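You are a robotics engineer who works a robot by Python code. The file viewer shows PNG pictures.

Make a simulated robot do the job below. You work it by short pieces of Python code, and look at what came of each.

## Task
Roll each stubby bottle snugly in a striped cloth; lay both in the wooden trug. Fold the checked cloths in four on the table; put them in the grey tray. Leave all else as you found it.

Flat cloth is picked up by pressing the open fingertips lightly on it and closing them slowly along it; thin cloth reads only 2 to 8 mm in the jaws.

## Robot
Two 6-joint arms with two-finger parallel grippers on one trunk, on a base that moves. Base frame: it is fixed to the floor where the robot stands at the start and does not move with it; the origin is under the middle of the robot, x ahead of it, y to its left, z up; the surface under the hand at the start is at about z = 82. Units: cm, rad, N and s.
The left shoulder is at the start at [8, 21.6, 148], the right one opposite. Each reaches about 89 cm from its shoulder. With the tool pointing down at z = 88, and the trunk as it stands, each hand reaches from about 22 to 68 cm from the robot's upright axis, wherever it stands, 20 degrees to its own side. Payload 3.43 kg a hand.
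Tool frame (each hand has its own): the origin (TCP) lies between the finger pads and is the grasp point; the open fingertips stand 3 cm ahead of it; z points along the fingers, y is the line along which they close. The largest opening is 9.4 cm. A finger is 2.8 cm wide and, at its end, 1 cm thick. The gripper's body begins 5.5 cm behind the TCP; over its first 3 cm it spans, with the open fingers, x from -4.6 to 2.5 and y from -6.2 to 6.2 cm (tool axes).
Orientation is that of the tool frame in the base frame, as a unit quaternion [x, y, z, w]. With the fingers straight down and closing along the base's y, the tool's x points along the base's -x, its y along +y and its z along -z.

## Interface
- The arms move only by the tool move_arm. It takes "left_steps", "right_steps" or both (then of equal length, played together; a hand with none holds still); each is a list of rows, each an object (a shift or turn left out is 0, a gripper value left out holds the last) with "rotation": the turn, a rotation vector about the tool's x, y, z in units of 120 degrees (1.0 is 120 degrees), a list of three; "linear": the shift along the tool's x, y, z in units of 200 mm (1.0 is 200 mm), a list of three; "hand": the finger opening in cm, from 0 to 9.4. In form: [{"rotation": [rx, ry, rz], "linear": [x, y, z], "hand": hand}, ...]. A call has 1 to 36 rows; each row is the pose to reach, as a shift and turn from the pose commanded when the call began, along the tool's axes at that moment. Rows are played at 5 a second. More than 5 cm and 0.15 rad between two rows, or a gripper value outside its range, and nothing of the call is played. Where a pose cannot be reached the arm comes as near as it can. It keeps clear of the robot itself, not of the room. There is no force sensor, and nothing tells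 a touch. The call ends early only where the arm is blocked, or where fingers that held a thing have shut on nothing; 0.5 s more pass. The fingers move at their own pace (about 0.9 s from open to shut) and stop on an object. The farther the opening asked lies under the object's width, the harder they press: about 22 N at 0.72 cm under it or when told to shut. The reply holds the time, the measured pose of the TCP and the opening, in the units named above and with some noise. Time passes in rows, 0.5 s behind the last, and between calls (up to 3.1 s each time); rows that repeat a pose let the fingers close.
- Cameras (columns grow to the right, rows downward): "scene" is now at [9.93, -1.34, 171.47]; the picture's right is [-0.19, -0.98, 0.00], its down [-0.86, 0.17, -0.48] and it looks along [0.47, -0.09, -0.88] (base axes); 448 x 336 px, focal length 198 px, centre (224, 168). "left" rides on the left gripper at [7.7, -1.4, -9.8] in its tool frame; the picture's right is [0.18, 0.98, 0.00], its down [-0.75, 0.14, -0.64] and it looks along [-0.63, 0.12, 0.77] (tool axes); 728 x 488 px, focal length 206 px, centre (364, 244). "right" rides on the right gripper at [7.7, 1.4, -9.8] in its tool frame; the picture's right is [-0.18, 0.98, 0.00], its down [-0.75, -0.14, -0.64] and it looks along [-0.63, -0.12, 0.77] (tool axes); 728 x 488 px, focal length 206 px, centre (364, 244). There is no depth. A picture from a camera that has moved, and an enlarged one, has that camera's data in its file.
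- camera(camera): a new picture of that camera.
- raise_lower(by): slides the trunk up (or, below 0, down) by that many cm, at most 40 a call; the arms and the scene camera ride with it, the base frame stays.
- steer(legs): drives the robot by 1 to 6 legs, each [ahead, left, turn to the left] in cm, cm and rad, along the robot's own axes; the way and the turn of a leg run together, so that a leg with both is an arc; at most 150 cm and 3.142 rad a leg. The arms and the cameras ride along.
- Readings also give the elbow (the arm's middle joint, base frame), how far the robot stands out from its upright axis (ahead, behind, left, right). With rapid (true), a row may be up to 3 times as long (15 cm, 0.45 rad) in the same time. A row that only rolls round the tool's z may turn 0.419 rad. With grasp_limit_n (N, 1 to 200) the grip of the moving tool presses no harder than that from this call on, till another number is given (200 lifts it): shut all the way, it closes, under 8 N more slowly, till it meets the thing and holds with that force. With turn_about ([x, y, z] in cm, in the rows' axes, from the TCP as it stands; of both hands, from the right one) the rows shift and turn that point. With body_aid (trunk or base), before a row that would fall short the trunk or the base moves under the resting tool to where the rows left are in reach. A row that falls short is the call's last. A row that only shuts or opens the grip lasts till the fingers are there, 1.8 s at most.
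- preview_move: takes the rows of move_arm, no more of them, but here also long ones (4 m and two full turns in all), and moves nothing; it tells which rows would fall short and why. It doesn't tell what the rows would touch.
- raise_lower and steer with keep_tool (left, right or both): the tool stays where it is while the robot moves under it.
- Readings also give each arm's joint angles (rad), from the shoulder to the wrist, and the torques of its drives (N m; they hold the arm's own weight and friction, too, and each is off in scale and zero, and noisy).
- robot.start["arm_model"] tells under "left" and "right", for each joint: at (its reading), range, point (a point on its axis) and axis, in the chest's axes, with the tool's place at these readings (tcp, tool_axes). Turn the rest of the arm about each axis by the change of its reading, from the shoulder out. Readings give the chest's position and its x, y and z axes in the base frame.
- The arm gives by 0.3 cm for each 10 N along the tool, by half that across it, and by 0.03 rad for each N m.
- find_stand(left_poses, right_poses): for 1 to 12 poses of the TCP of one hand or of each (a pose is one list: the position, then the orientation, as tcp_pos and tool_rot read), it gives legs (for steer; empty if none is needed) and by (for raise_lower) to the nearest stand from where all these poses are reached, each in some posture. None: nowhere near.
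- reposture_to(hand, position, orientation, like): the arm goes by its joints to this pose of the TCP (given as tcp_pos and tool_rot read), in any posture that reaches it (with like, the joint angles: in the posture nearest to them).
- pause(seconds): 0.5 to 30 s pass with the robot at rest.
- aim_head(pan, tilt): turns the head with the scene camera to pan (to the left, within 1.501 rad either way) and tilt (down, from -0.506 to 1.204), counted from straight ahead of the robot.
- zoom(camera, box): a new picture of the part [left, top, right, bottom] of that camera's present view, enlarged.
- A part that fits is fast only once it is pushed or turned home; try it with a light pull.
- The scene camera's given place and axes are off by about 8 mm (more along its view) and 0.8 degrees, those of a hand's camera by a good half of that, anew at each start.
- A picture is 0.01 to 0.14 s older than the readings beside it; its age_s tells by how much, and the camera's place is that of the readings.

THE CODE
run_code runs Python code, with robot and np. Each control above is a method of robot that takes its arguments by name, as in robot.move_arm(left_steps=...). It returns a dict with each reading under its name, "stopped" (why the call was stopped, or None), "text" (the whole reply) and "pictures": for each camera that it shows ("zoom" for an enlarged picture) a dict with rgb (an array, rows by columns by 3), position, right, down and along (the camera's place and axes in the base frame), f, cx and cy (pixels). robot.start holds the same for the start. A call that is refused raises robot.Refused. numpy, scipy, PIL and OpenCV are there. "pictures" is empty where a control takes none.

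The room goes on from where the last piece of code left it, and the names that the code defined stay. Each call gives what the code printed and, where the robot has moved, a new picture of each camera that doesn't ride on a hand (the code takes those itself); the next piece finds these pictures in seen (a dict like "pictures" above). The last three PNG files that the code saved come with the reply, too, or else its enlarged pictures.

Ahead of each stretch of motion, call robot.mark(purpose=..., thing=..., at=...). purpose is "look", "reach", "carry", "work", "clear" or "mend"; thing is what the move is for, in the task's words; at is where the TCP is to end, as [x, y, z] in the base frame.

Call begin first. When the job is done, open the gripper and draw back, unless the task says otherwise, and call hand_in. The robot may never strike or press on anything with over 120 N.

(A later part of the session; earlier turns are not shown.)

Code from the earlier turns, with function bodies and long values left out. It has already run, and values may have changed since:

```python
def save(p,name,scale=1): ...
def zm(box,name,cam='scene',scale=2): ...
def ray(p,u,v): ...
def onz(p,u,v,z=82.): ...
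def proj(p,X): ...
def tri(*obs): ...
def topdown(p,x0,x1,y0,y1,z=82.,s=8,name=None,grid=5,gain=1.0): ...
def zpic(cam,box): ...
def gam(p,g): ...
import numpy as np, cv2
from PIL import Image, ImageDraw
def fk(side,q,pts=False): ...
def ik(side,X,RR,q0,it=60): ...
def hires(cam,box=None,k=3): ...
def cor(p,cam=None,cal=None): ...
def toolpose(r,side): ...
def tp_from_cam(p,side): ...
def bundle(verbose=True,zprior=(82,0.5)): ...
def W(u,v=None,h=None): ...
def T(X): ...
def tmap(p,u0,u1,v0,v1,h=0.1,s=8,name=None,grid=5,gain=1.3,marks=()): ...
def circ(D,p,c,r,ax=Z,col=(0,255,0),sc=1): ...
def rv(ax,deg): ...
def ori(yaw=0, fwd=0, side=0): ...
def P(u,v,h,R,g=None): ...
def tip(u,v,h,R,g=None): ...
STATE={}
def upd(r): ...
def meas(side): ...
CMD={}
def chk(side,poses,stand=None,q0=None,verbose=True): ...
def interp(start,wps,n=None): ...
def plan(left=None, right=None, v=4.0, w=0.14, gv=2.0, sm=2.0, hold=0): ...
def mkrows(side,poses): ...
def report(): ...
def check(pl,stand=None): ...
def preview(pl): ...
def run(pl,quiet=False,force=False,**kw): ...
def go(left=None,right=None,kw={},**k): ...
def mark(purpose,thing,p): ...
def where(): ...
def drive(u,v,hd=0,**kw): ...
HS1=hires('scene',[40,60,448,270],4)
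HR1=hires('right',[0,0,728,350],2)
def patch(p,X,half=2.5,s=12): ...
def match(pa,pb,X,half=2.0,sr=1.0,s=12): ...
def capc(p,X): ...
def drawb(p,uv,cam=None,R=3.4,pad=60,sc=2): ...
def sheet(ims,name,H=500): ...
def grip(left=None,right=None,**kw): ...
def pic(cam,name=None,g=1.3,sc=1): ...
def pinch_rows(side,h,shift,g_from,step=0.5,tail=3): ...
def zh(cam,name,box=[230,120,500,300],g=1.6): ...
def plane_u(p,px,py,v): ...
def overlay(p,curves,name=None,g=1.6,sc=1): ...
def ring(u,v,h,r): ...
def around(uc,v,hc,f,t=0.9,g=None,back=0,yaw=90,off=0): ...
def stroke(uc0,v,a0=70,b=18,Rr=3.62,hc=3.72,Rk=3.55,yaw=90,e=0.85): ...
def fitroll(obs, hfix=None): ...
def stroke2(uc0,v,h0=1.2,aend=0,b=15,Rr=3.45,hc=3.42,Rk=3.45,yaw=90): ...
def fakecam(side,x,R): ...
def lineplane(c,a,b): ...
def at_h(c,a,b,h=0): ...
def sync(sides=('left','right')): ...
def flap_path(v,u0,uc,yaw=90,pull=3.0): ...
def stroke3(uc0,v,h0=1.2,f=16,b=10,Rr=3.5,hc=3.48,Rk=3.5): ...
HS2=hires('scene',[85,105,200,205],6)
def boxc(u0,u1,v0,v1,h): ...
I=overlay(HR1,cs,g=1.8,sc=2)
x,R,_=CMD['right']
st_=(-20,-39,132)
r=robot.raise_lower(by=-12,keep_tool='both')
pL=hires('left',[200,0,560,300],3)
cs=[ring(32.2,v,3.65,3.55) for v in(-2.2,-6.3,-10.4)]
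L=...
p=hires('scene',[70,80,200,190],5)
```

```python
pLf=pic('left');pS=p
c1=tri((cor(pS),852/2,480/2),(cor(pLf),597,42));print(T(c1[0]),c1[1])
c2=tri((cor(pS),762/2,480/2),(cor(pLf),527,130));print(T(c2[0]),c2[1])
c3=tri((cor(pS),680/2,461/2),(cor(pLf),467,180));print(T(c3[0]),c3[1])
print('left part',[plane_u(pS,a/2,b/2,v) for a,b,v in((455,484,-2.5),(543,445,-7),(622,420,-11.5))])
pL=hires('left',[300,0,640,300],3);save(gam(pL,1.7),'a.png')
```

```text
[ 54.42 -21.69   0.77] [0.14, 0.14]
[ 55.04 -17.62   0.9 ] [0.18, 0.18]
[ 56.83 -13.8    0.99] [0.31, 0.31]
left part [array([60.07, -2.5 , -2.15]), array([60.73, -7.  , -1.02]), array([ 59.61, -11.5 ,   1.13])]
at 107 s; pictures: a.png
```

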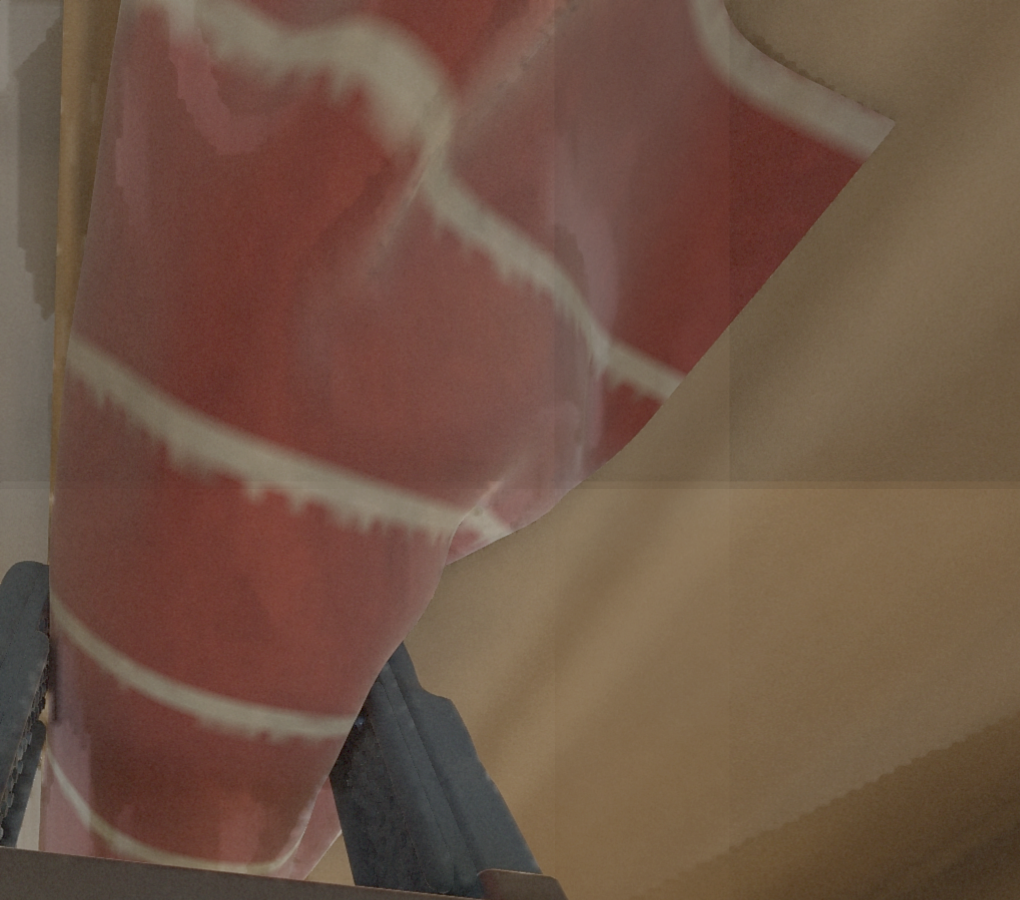

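```python
vT=-10.8
L=[around(63,vT,11.2,33,1.1,0),around(65,vT,11.4,35,1.1,0),around(64.8,vT,11.0,35,1.1,0),around(63.6,vT,8.6,33,1.1,0),around(60.3,vT,5.6,30,1.1,0),around(58.8,vT,4.75,29,1.1,0),around(58.7,vT,4.3,28,1.1,0)]
mark('carry','red roll into the wooden trug',L[-1][0])
go(L,v=[1.8,1.4,.3,1.2,1.4,1.1,.5])
pic('left','a.png',1.6);p=hires('scene',[70,80,200,190],5);save(gam(p,1.6),'b.png',2)
```

```text
left 15 rows; max err 0.01 min margin 0.46 min elbow h 28 max dq 0.09 q end [ 0.1   0.81  0.74  0.06 -1.07  1.45]
clock 110.2
left tcp [ 57.8  -10.84   6.27] d [-0.01 -0.04  0.29] drot [ 0.2 -0.5 -0. ] grip 6.73 tq [-2.12, 17.39, -0.75, 7.03, -0.11, -0.14, 0.06]
right tcp [ 30.05 -62.1   14.88] d [-0.08 -0.06 -0.19] drot [0. 0. 0.] grip 9.32 tq [0.08, 11.56, 1.79, 6.23, -0.02, 0.15, -0.06]
at 110 s; pictures: scene, a.png, b.png
```

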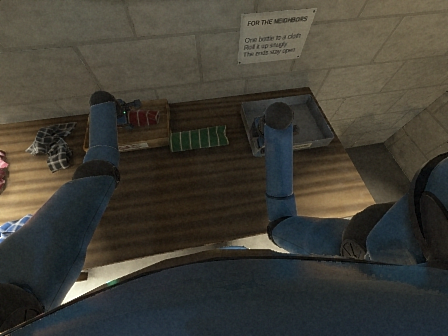

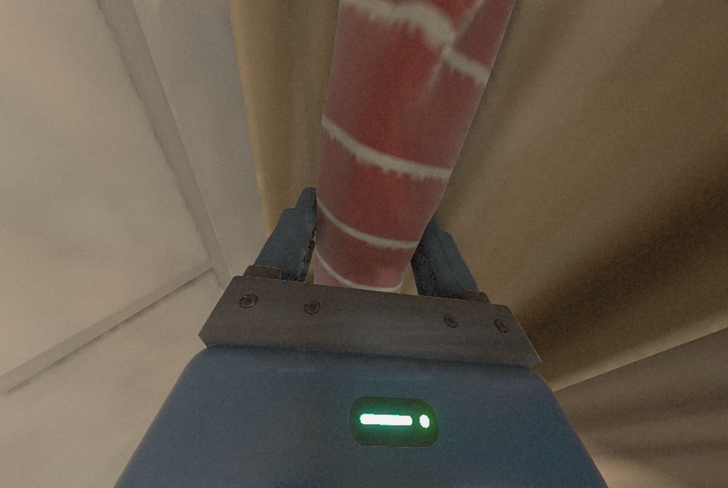

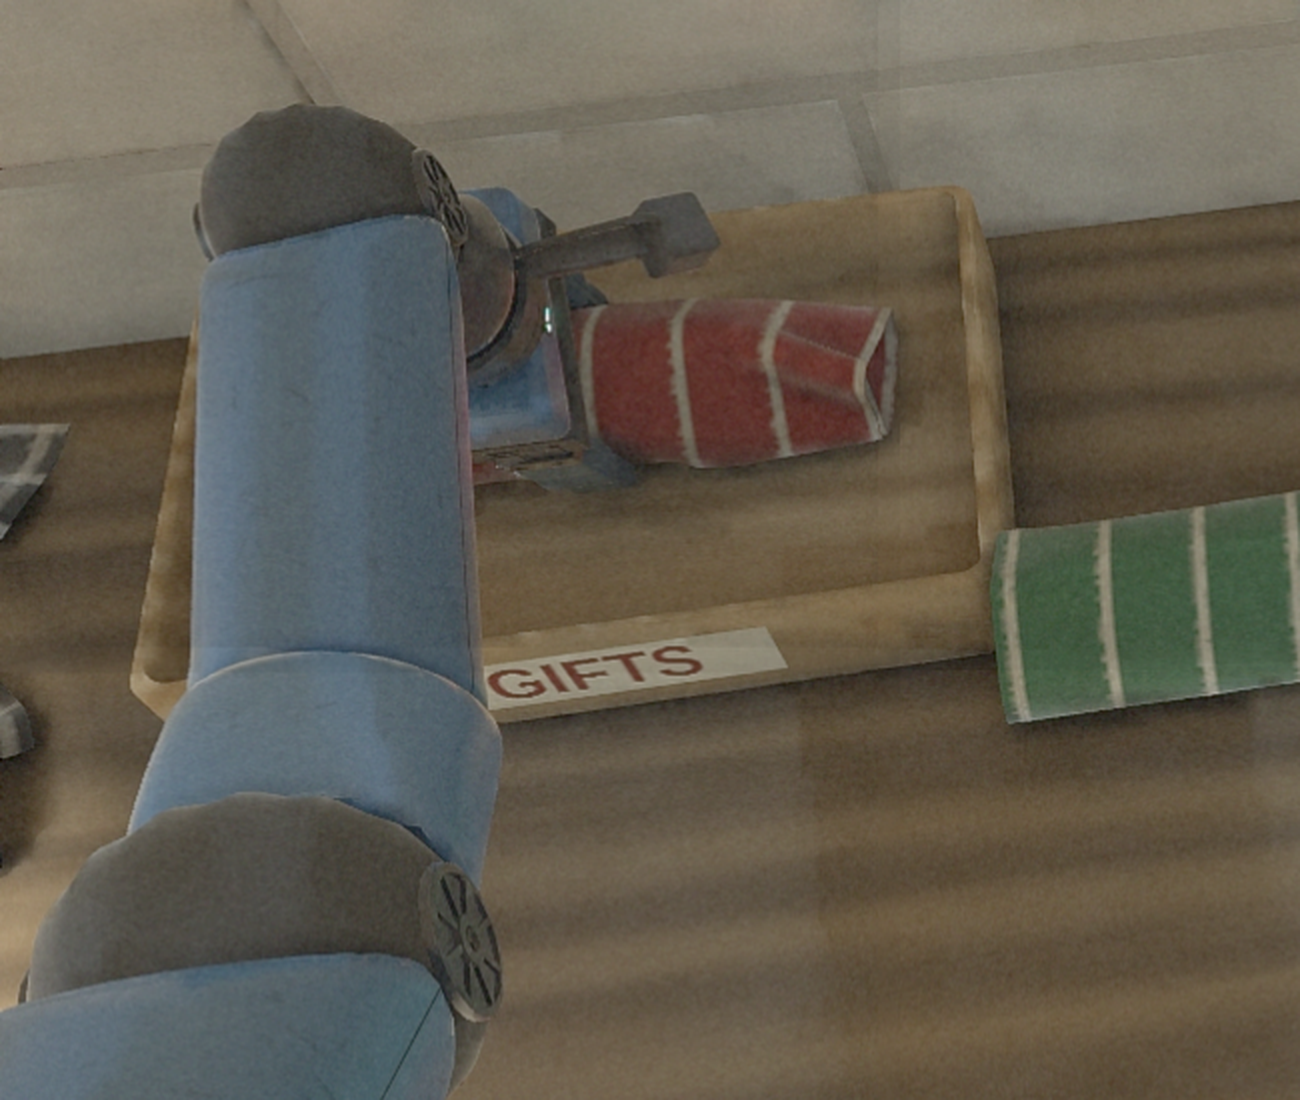

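```python
def sh(p,d,g=None): return (p[0]+np.array(d,float),p[1],p[2] if g is None else g)
a0=around(58.7,vT,4.65,28,1.1,6.6);a1=around(58.7,vT,4.7,28,1.1,8.6,off=.7);a2=sh(a1,[1.0,0,1.6]);a3=(a2[0]-3.5*a2[1][:,2]+[-.5,0,0],a2[1],9.0)
pl=plan(left=[a0,a1,a2,a3,P(49,-22,15,ori(90,26),9.2),around(42.6,-39.6,3.7,24,1.1,9.2,back=7.5)],v=[2,1,.6,1.8,4,4],gv=[6,.6,2,2,2,2])
mark('clear','red roll, then on to the green roll',pl['left'][-1][0])
run(pl)
pL=hires('left',[200,0,560,300],3);cs=[ring(42.6,v,3.65,3.55) for v in(-33,-37,-41)];overlay(pL,cs,'a.png')
p=hires('scene',[70,80,250,190],4);overlay(p,[ring(60.4,v,4.6,3.6) for v in(-4,-8,-12)],'b.png',sc=2)
```

```text
left 21 rows; max err 0.01 min margin 0.31 min elbow h 19 max dq 0.16 q end [-0.49  0.43  1.64 -0.19 -1.69  1.99]
clock 115.5
left tcp [ 38.69 -39.61  12.14] d [-0.08 -0.01 -0.15] drot [ 0.3 -0.5 -0.1] grip 8.91 tq [-1.91, 13.96, -0.61, 6.88, -0.13, 0.39, 0.03]
right tcp [ 30.05 -62.09  14.88] d [-0.08 -0.05 -0.19] drot [0. 0. 0.] grip 9.32 tq [-0.03, 12.02, 1.89, 6.17, -0.01, 0.14, -0.08]
at 116 s; pictures: scene, a.png, b.png
```

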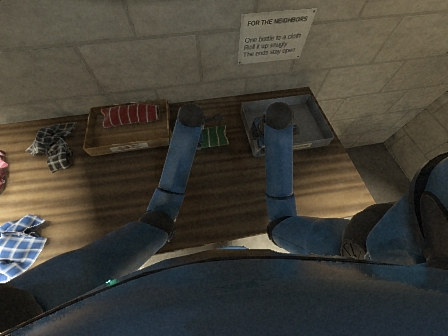

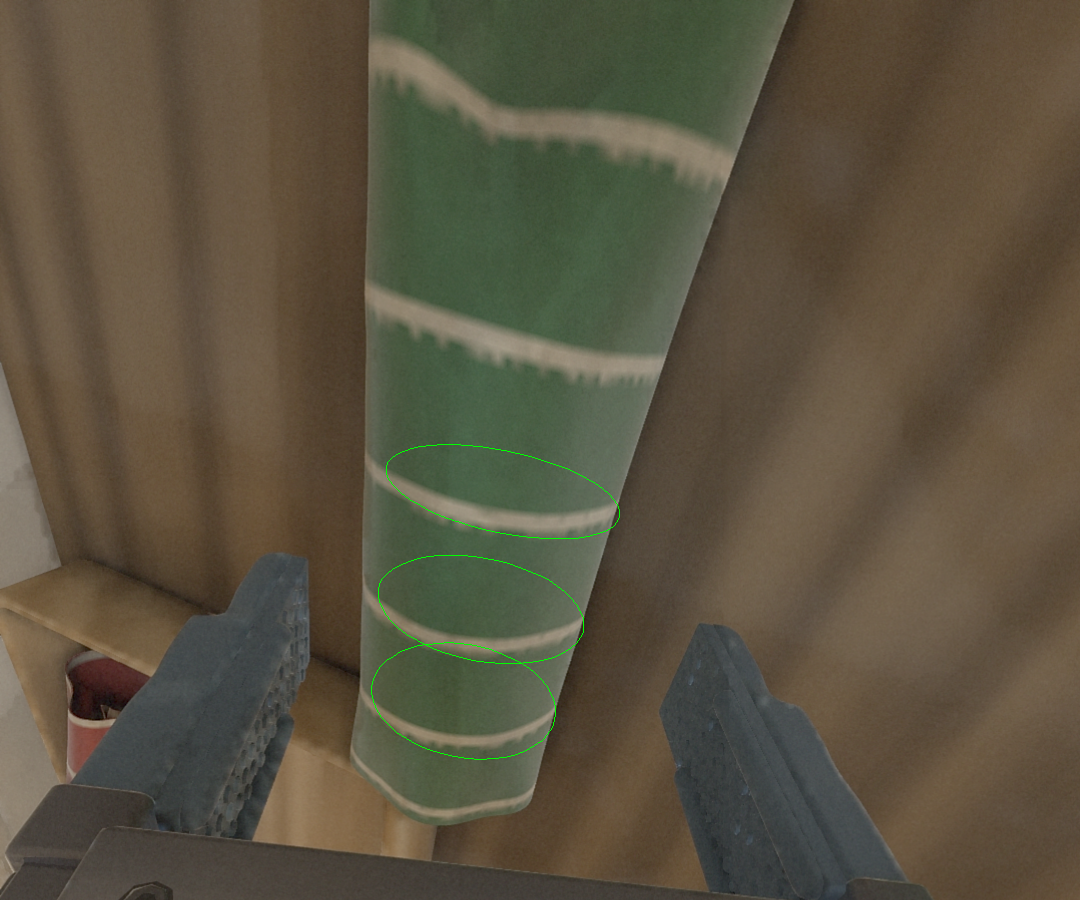

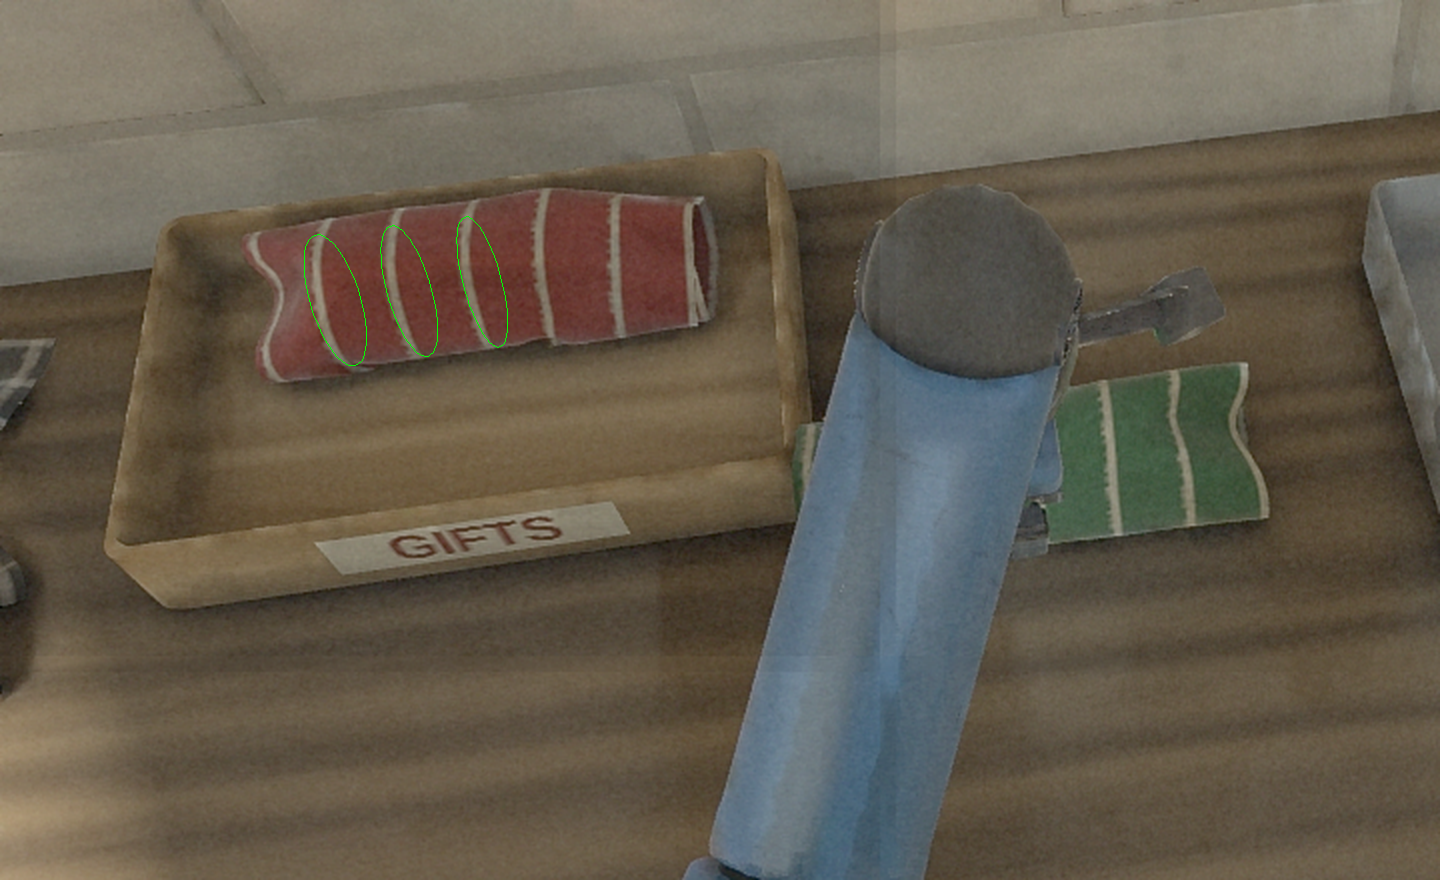

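```python
go(left=[around(42.85,-39.5,3.74,23,1.1,9.0)],v=2.2)
grip(left=0,quiet=True);print(STATE['left_grip_width'])
assert 6.3<STATE['left_grip_width']<8
L=[around(42.6,-39.8,7.5,23,1.1,0),around(45,-37.5,15.8,27,1.1,0),around(54.5,-15,15.8,27,1.1,0),around(55.6,-10.75,13.5,26,1.1,0)]
mark('carry','green roll into the wooden trug',around(51,-10.75,4.65,12,1.1)[0])
go(L,v=[2,3,3.8,2.2])
pic('left','a.png',1.6,1.5);p=hires('scene',[70,80,200,190],5);save(gam(p,1.6),'b.png',2)
```

```text
left 6 rows; max err 0.01 min margin 0.33 min elbow h 19 max dq 0.07 q end [-0.45  0.47  1.36 -0.17 -1.47  2.  ]
clock 117.1
left tcp [ 42.  -39.5   5.3] d [-0.1   0.   -0.19] drot [-0.1 -0.3 -0.1] grip 8.91 tq [-1.67, 14.54, -0.65, 8.03, -0.16, 0.34, 0.02]
right tcp [ 30.04 -62.1   14.89] d [-0.09 -0.05 -0.18] drot [0. 0. 0.] grip 9.32 tq [0.13, 12.01, 1.91, 6.09, 0.0, 0.12, -0.08]
left 1 rows; max err 0.00 min margin 0.54 min elbow h 20 max dq 0.01 q end [-0.45  0.47  1.36 -0.17 -1.47  2.  ]
6.77
left 16 rows; max err 0.01 min margin 0.32 min elbow h 20 max dq 0.07 q end [ 0.11  0.74  1.18  0.05 -1.47  1.46]
clock 122.5
left tcp [ 54.67 -10.69  15.11] d [-0.1   0.06 -0.1 ] drot [ 0.1  0.  -0.2] grip 6.73 tq [-2.14, 21.72, -0.38, 9.84, 0.19, 0.89, 0.01]
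right tcp [ 30.13 -62.06  14.85] d [-0.   -0.01 -0.22] drot [0. 0. 0.] grip 9.32 tq [0.06, 12.09, 1.84, 6.21, -0.02, 0.09, -0.06]
at 123 s; pictures: scene, a.png, b.png
```

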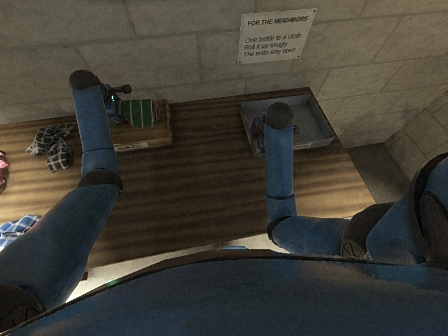

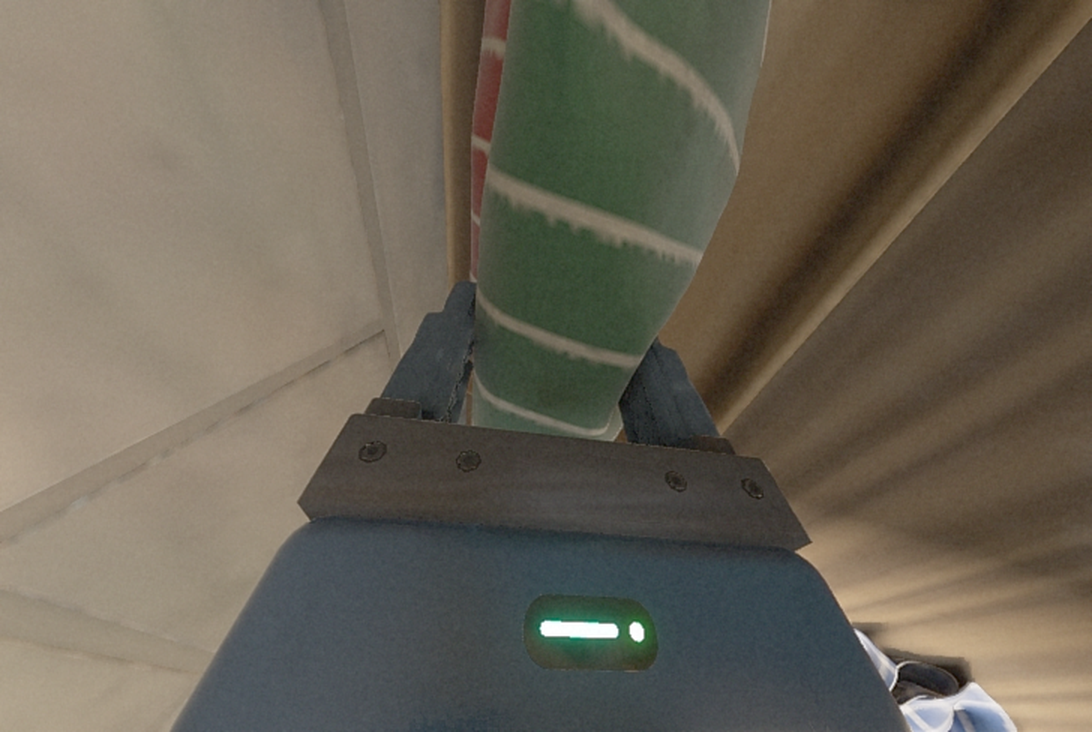

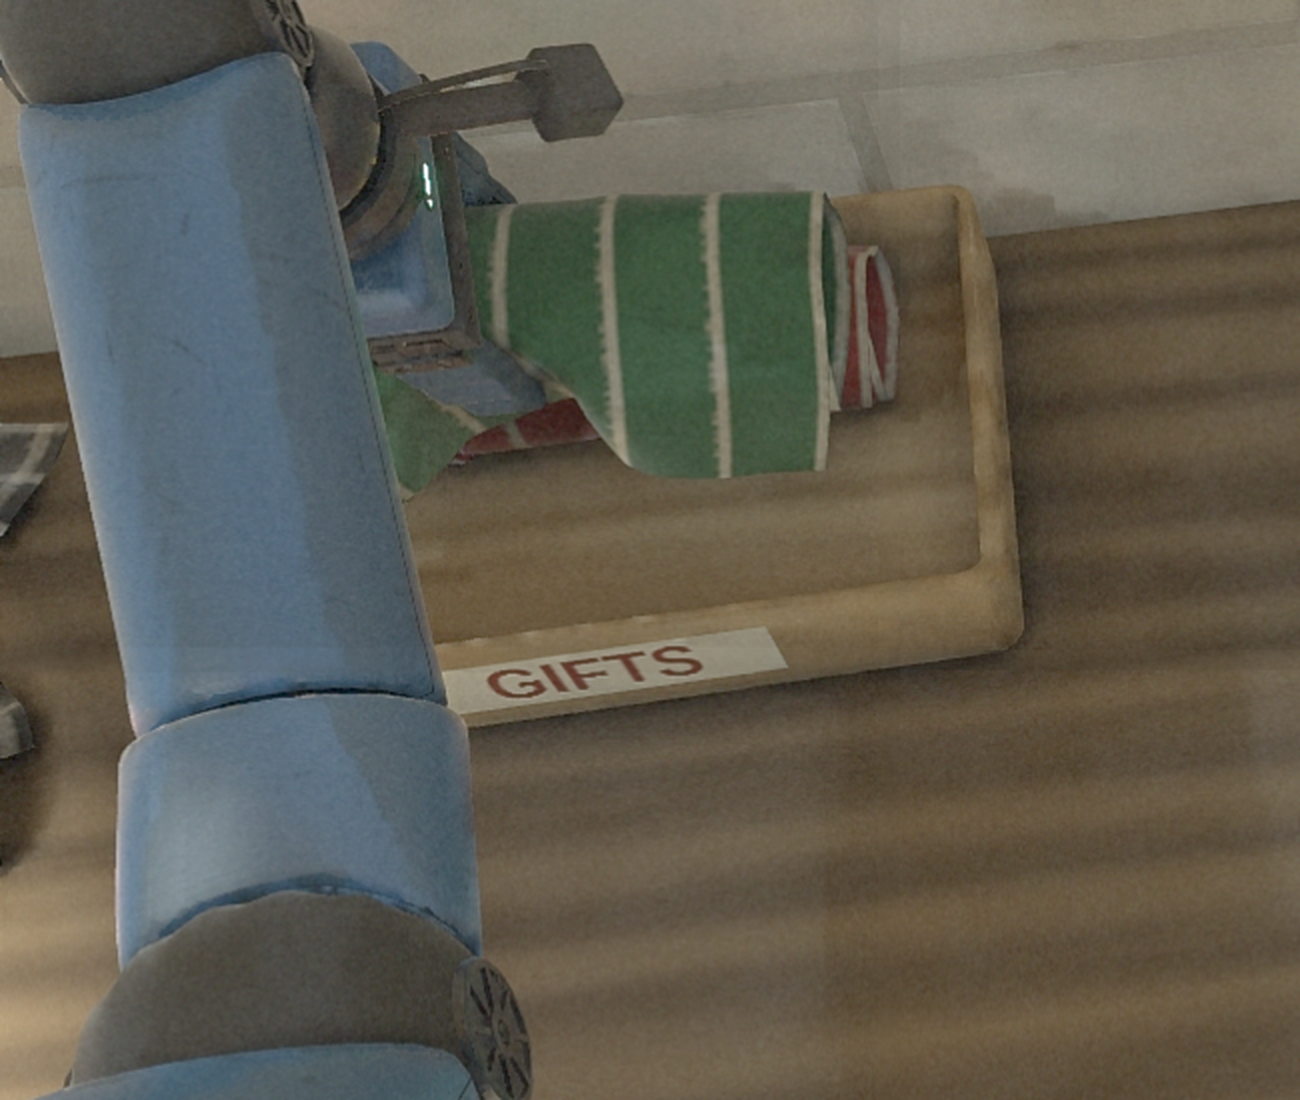

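```python
vT=-10.75
L=[around(57.0,vT,12.3,27,1.1,0),around(56.8,vT,11.8,27,1.1,0),around(55.9,vT,10.6,26,1.1,0),around(54,vT,8.4,23,1.1,0),around(51.7,vT,5.8,16,1.1,0),around(50.9,vT,5.0,13,1.1,0),around(50.85,vT,4.62,12,1.1,0)]
go(L,v=[1.2,.4,1.1,1.3,1.3,1.0,.5])
pic('left','a.png',1.6,1.5);p=hires('scene',[70,80,200,190],5);save(gam(p,1.6),'b.png',2)
```

```text
left 13 rows; max err 0.01 min margin 0.50 min elbow h 25 max dq 0.04 q end [ 0.11  0.72  1.    0.02 -1.51  1.46]
clock 125.6
left tcp [ 50.36 -10.72   6.68] d [-0.1   0.03  0.2 ] drot [ 0.2 -0.5 -0.3] grip 6.73 tq [-1.64, 18.64, -0.55, 7.33, 0.1, -0.07, -0.08]
right tcp [ 30.05 -62.09  14.88] d [-0.08 -0.05 -0.19] drot [0. 0. 0.] grip 9.32 tq [-0.11, 11.64, 1.87, 6.25, -0.03, 0.15, -0.05]
at 126 s; pictures: scene, a.png, b.png
```

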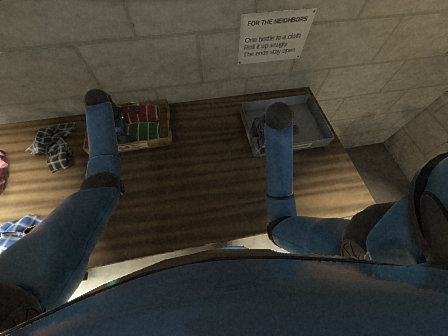

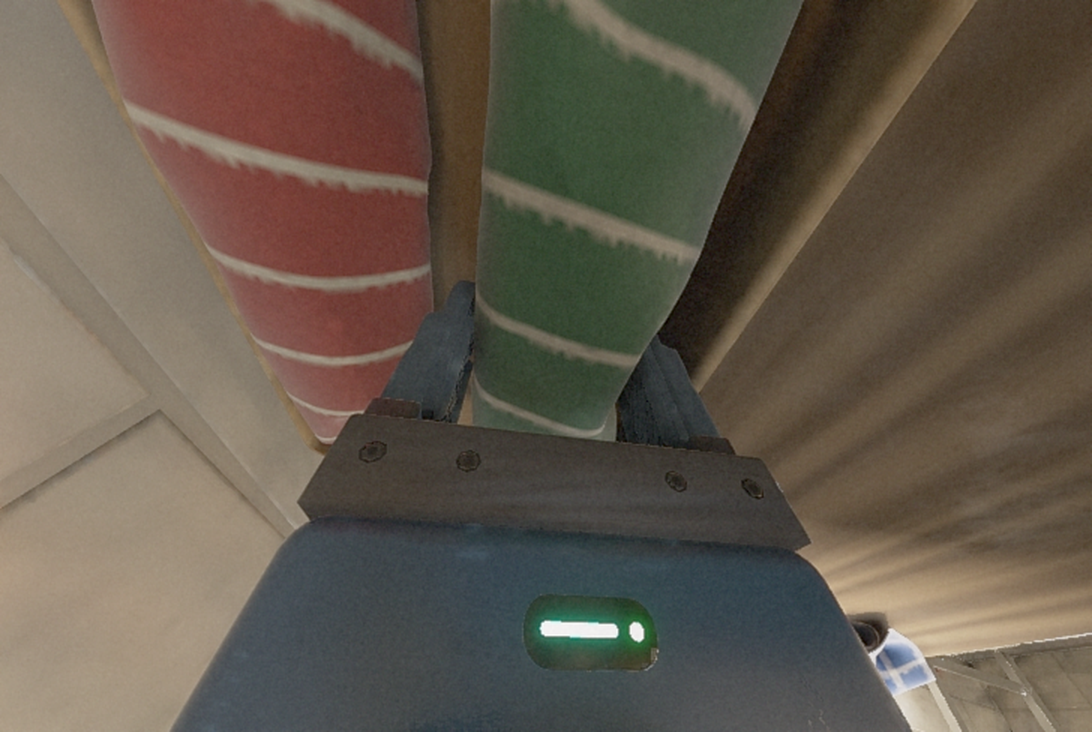

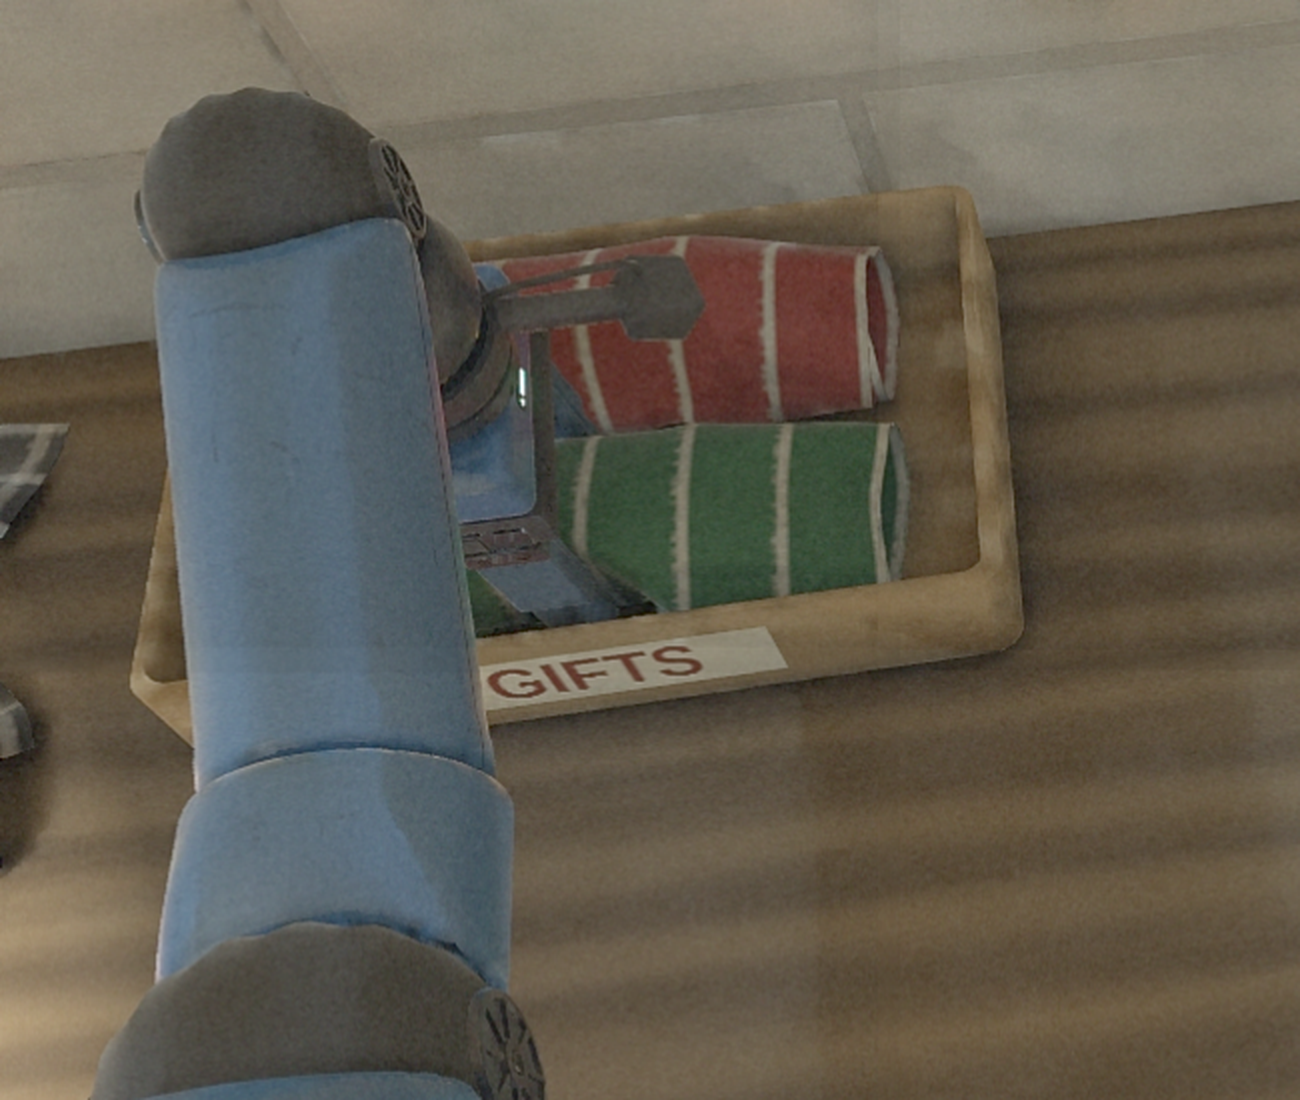

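```python
a0=around(50.85,vT,4.85,12,1.1,6.6);a1=around(50.85,vT,4.88,12,1.1,8.2,off=.25);a2=around(50.85,vT,4.88,12,1.1,8.3,off=.25,back=5)
pl=plan(left=[a0,a1,a2,P(43,2,18,ori(70,20),8.3)],v=[2,1,1.8,3.8],gv=[6,.55,2,2])
mark('clear','green roll',pl['left'][-1][0])
run(pl)
pL=hires('left',[0,0,500,330],2);save(gam(pL,1.6),'a.png')
p=hires('scene',[75,90,185,170],6);save(gam(p,1.6),'b.png',2)
```

```text
left 13 rows; max err 0.01 min margin 0.17 min elbow h 23 max dq 0.14 q end [ 0.38  0.6   1.57  0.13 -1.84  0.9 ]
clock 129.4
left tcp [42.86  2.02 17.97] d [-0.14  0.02 -0.03] drot [ 0.3 -0.3  0.1] grip 8.33 tq [-2.0, 16.58, -0.47, 6.63, 0.17, 0.39, -0.05]
right tcp [ 30.05 -62.08  14.89] d [-0.07 -0.04 -0.18] drot [0. 0. 0.] grip 9.32 tq [0.0, 11.97, 1.83, 6.22, -0.02, 0.12, -0.09]
at 129 s; pictures: scene, a.png, b.png
```

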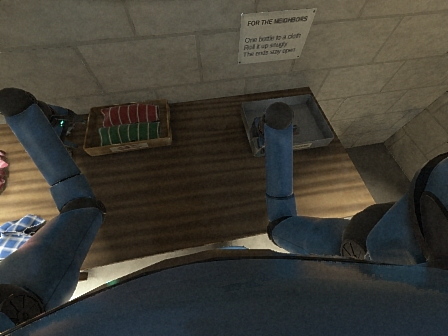

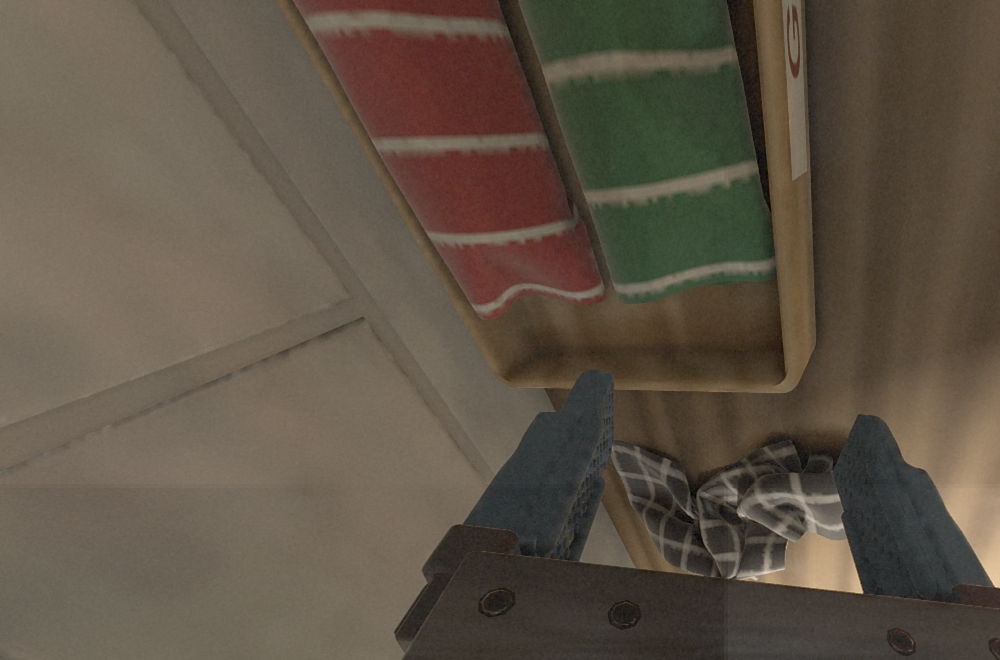

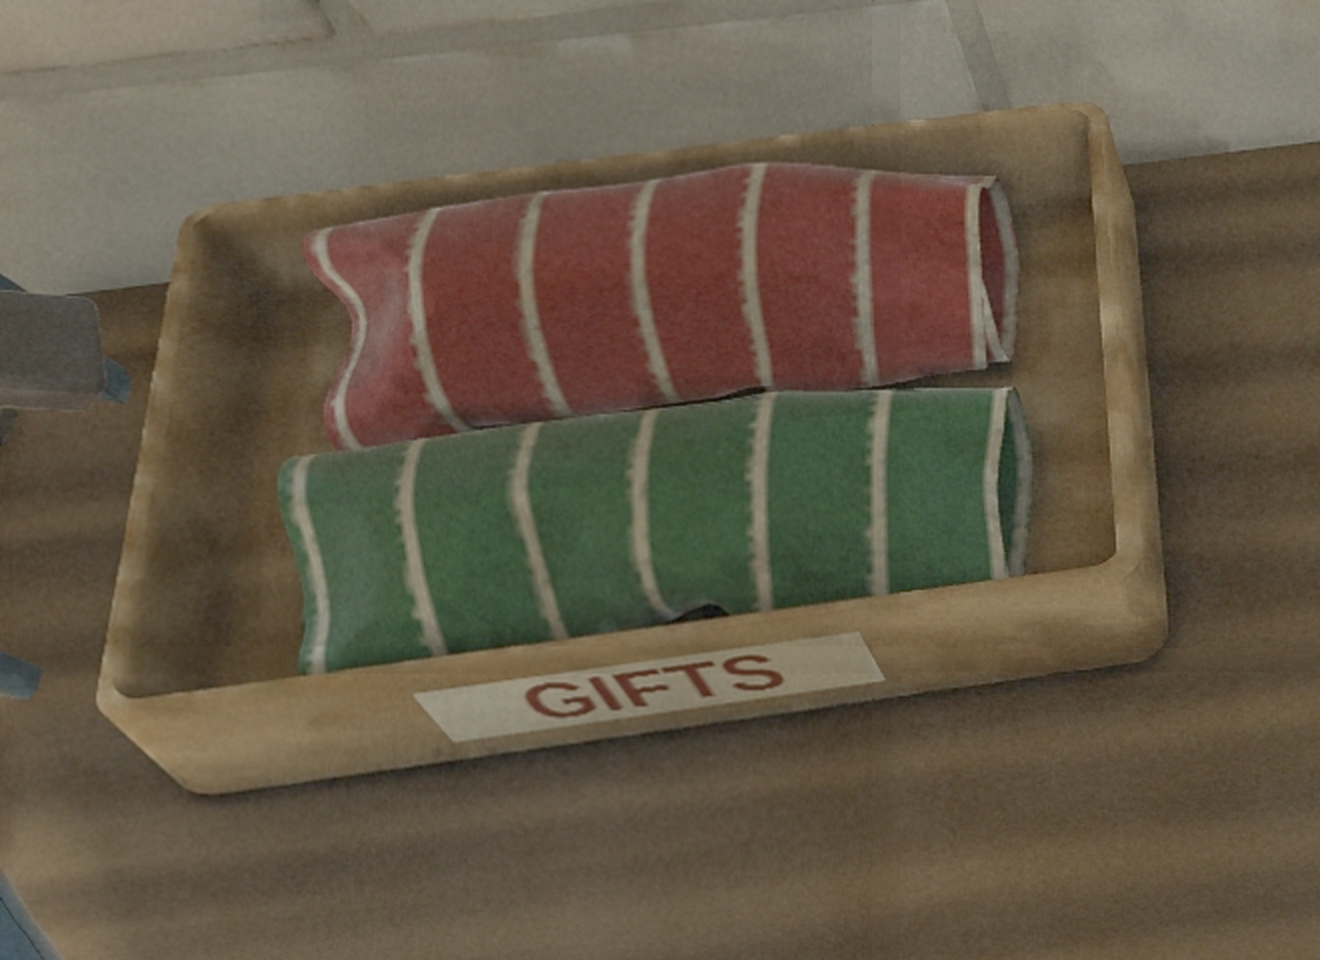

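```python
HL3=hires('left',[280,190,470,300],5);HS3=hires('scene',[0,110,100,290],6)
mark('reach','blue checked cloth',(0.8,35,3.3))
r=robot.raise_lower(by=14);upd(r);sync()
r=drive(-28,8,0);report()
HS4=hires('scene',[60,90,240,260],6);save(gam(HS4,1.3),'a.png')
tmap(HS4,-4,70,5,58,h=1.5,s=17,name='b.png')
pic('left','c.png',1.2,1.5)
```

```text
stopped None now [-28.25   7.54 146.08   0.45] [69.0, 41.0, 45.0, 37.0]
left tcp [34.57 48.64 31.97] d [-0.04  0.04 -0.07] drot [0. 0. 0.] grip 8.33 tq [-2.11, 16.05, -0.35, 7.16, 0.04, 0.25, 0.09]
right tcp [ 21.89 -15.44  28.85] d [-0.04  0.   -0.07] drot [0. 0. 0.] grip 9.32 tq [0.04, 12.27, 1.85, 6.17, 0.1, 0.11, -0.06]
at 135 s; pictures: scene, a.png, b.png, c.png
```

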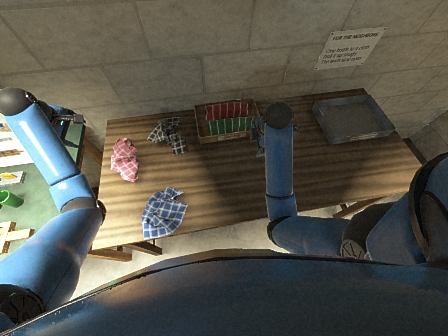

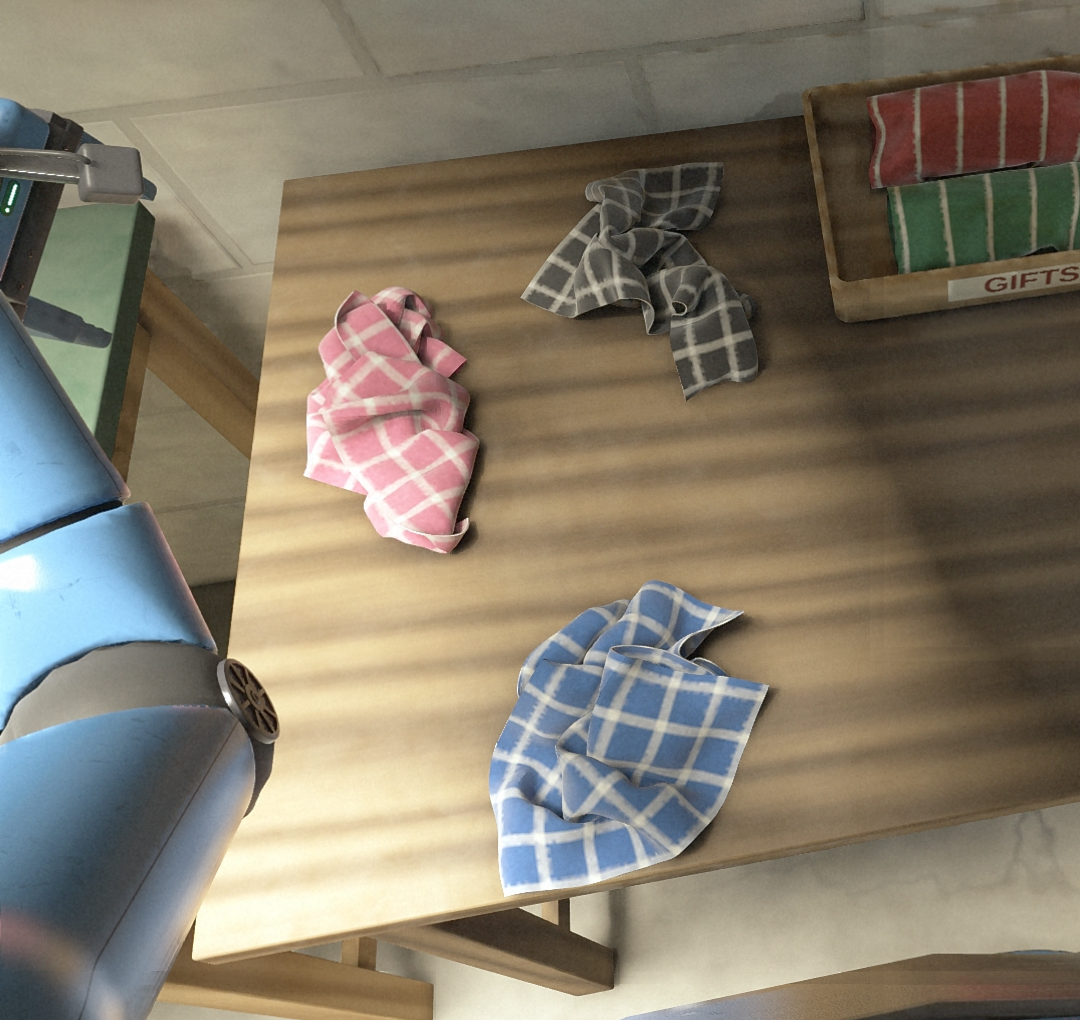

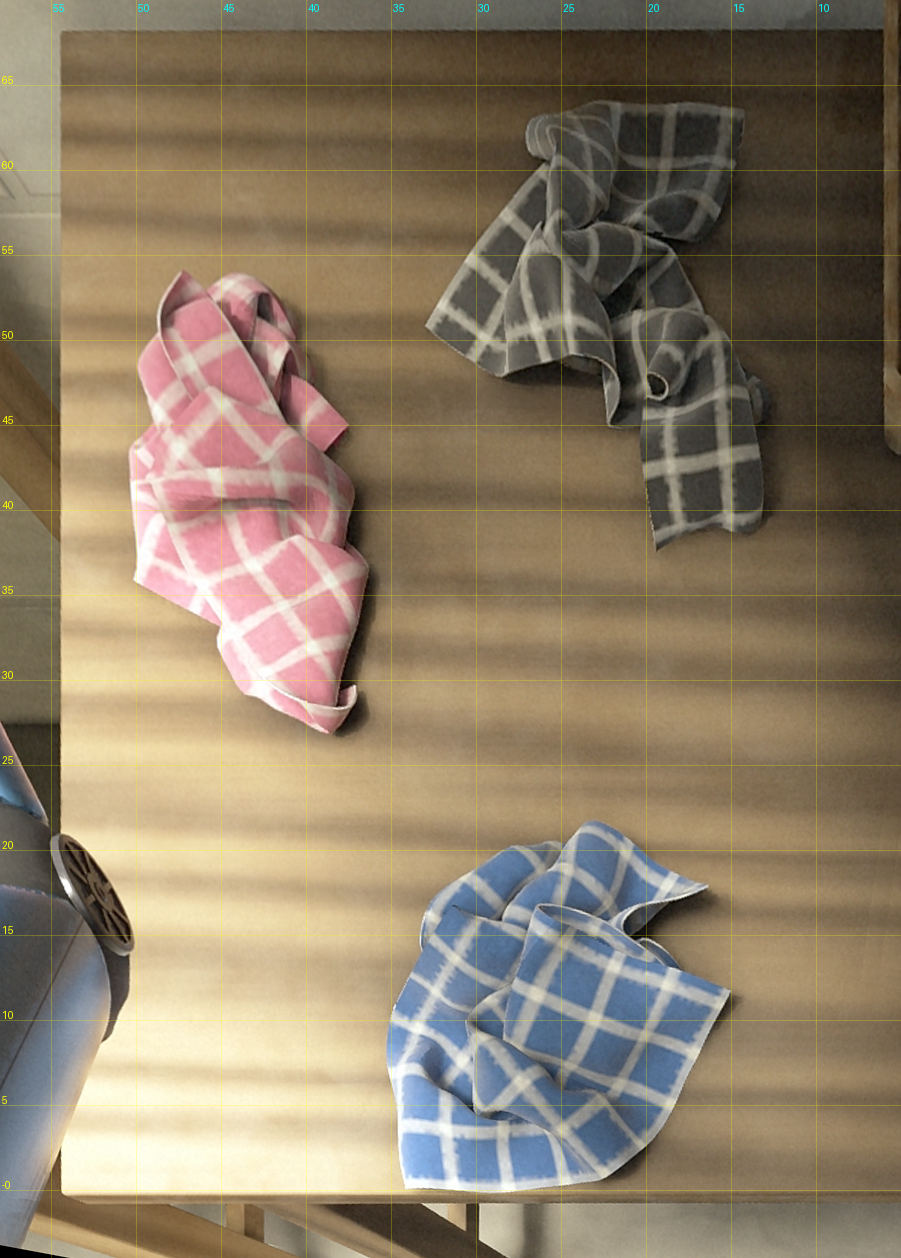

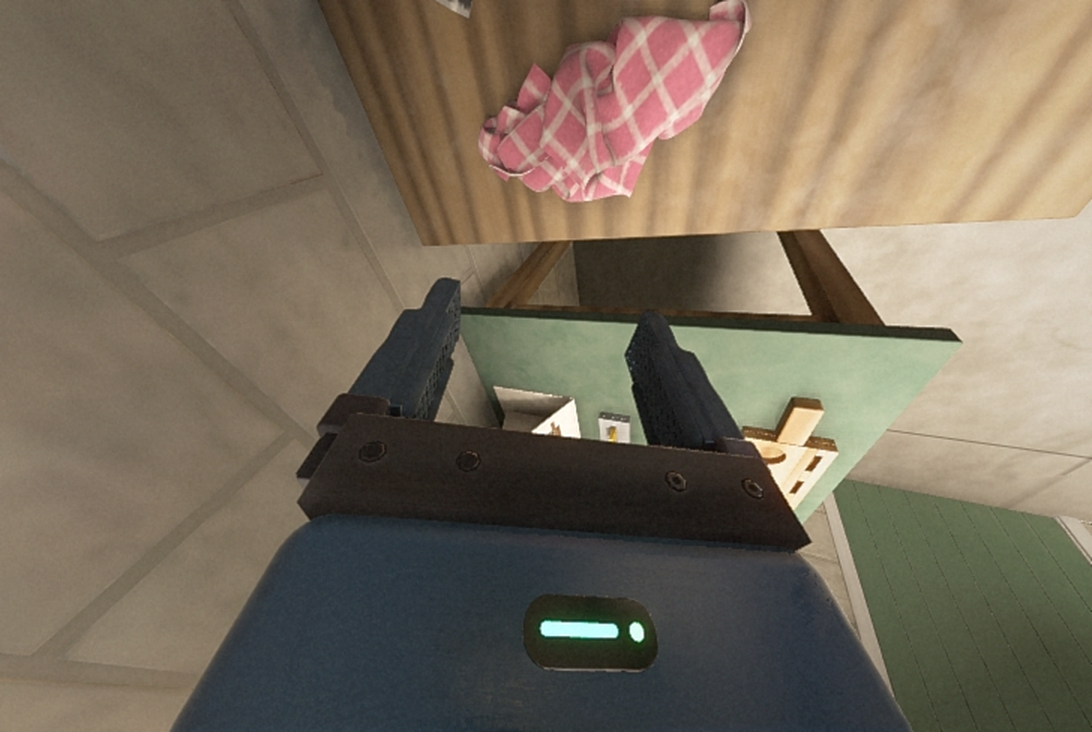

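```python
HL4=hires('left',[290,0,520,150],5);save(gam(HL4,1.1),'a.png')
def crop(p,box,name=None,sc=2,g=1.3):
    I=Image.fromarray(gam(p,g)['rgb']).crop(box);I=I.resize((int(I.width*sc),int(I.height*sc)),Image.LANCZOS)
    if name:I.save(name)
    return I
crop(HS4,(470,560,800,910),'b.png',3,1.1);crop(HS4,(500,140,780,420),'c.png',3.6,1.8)
```

```text
at 135 s; pictures: a.png, b.png, c.png
```

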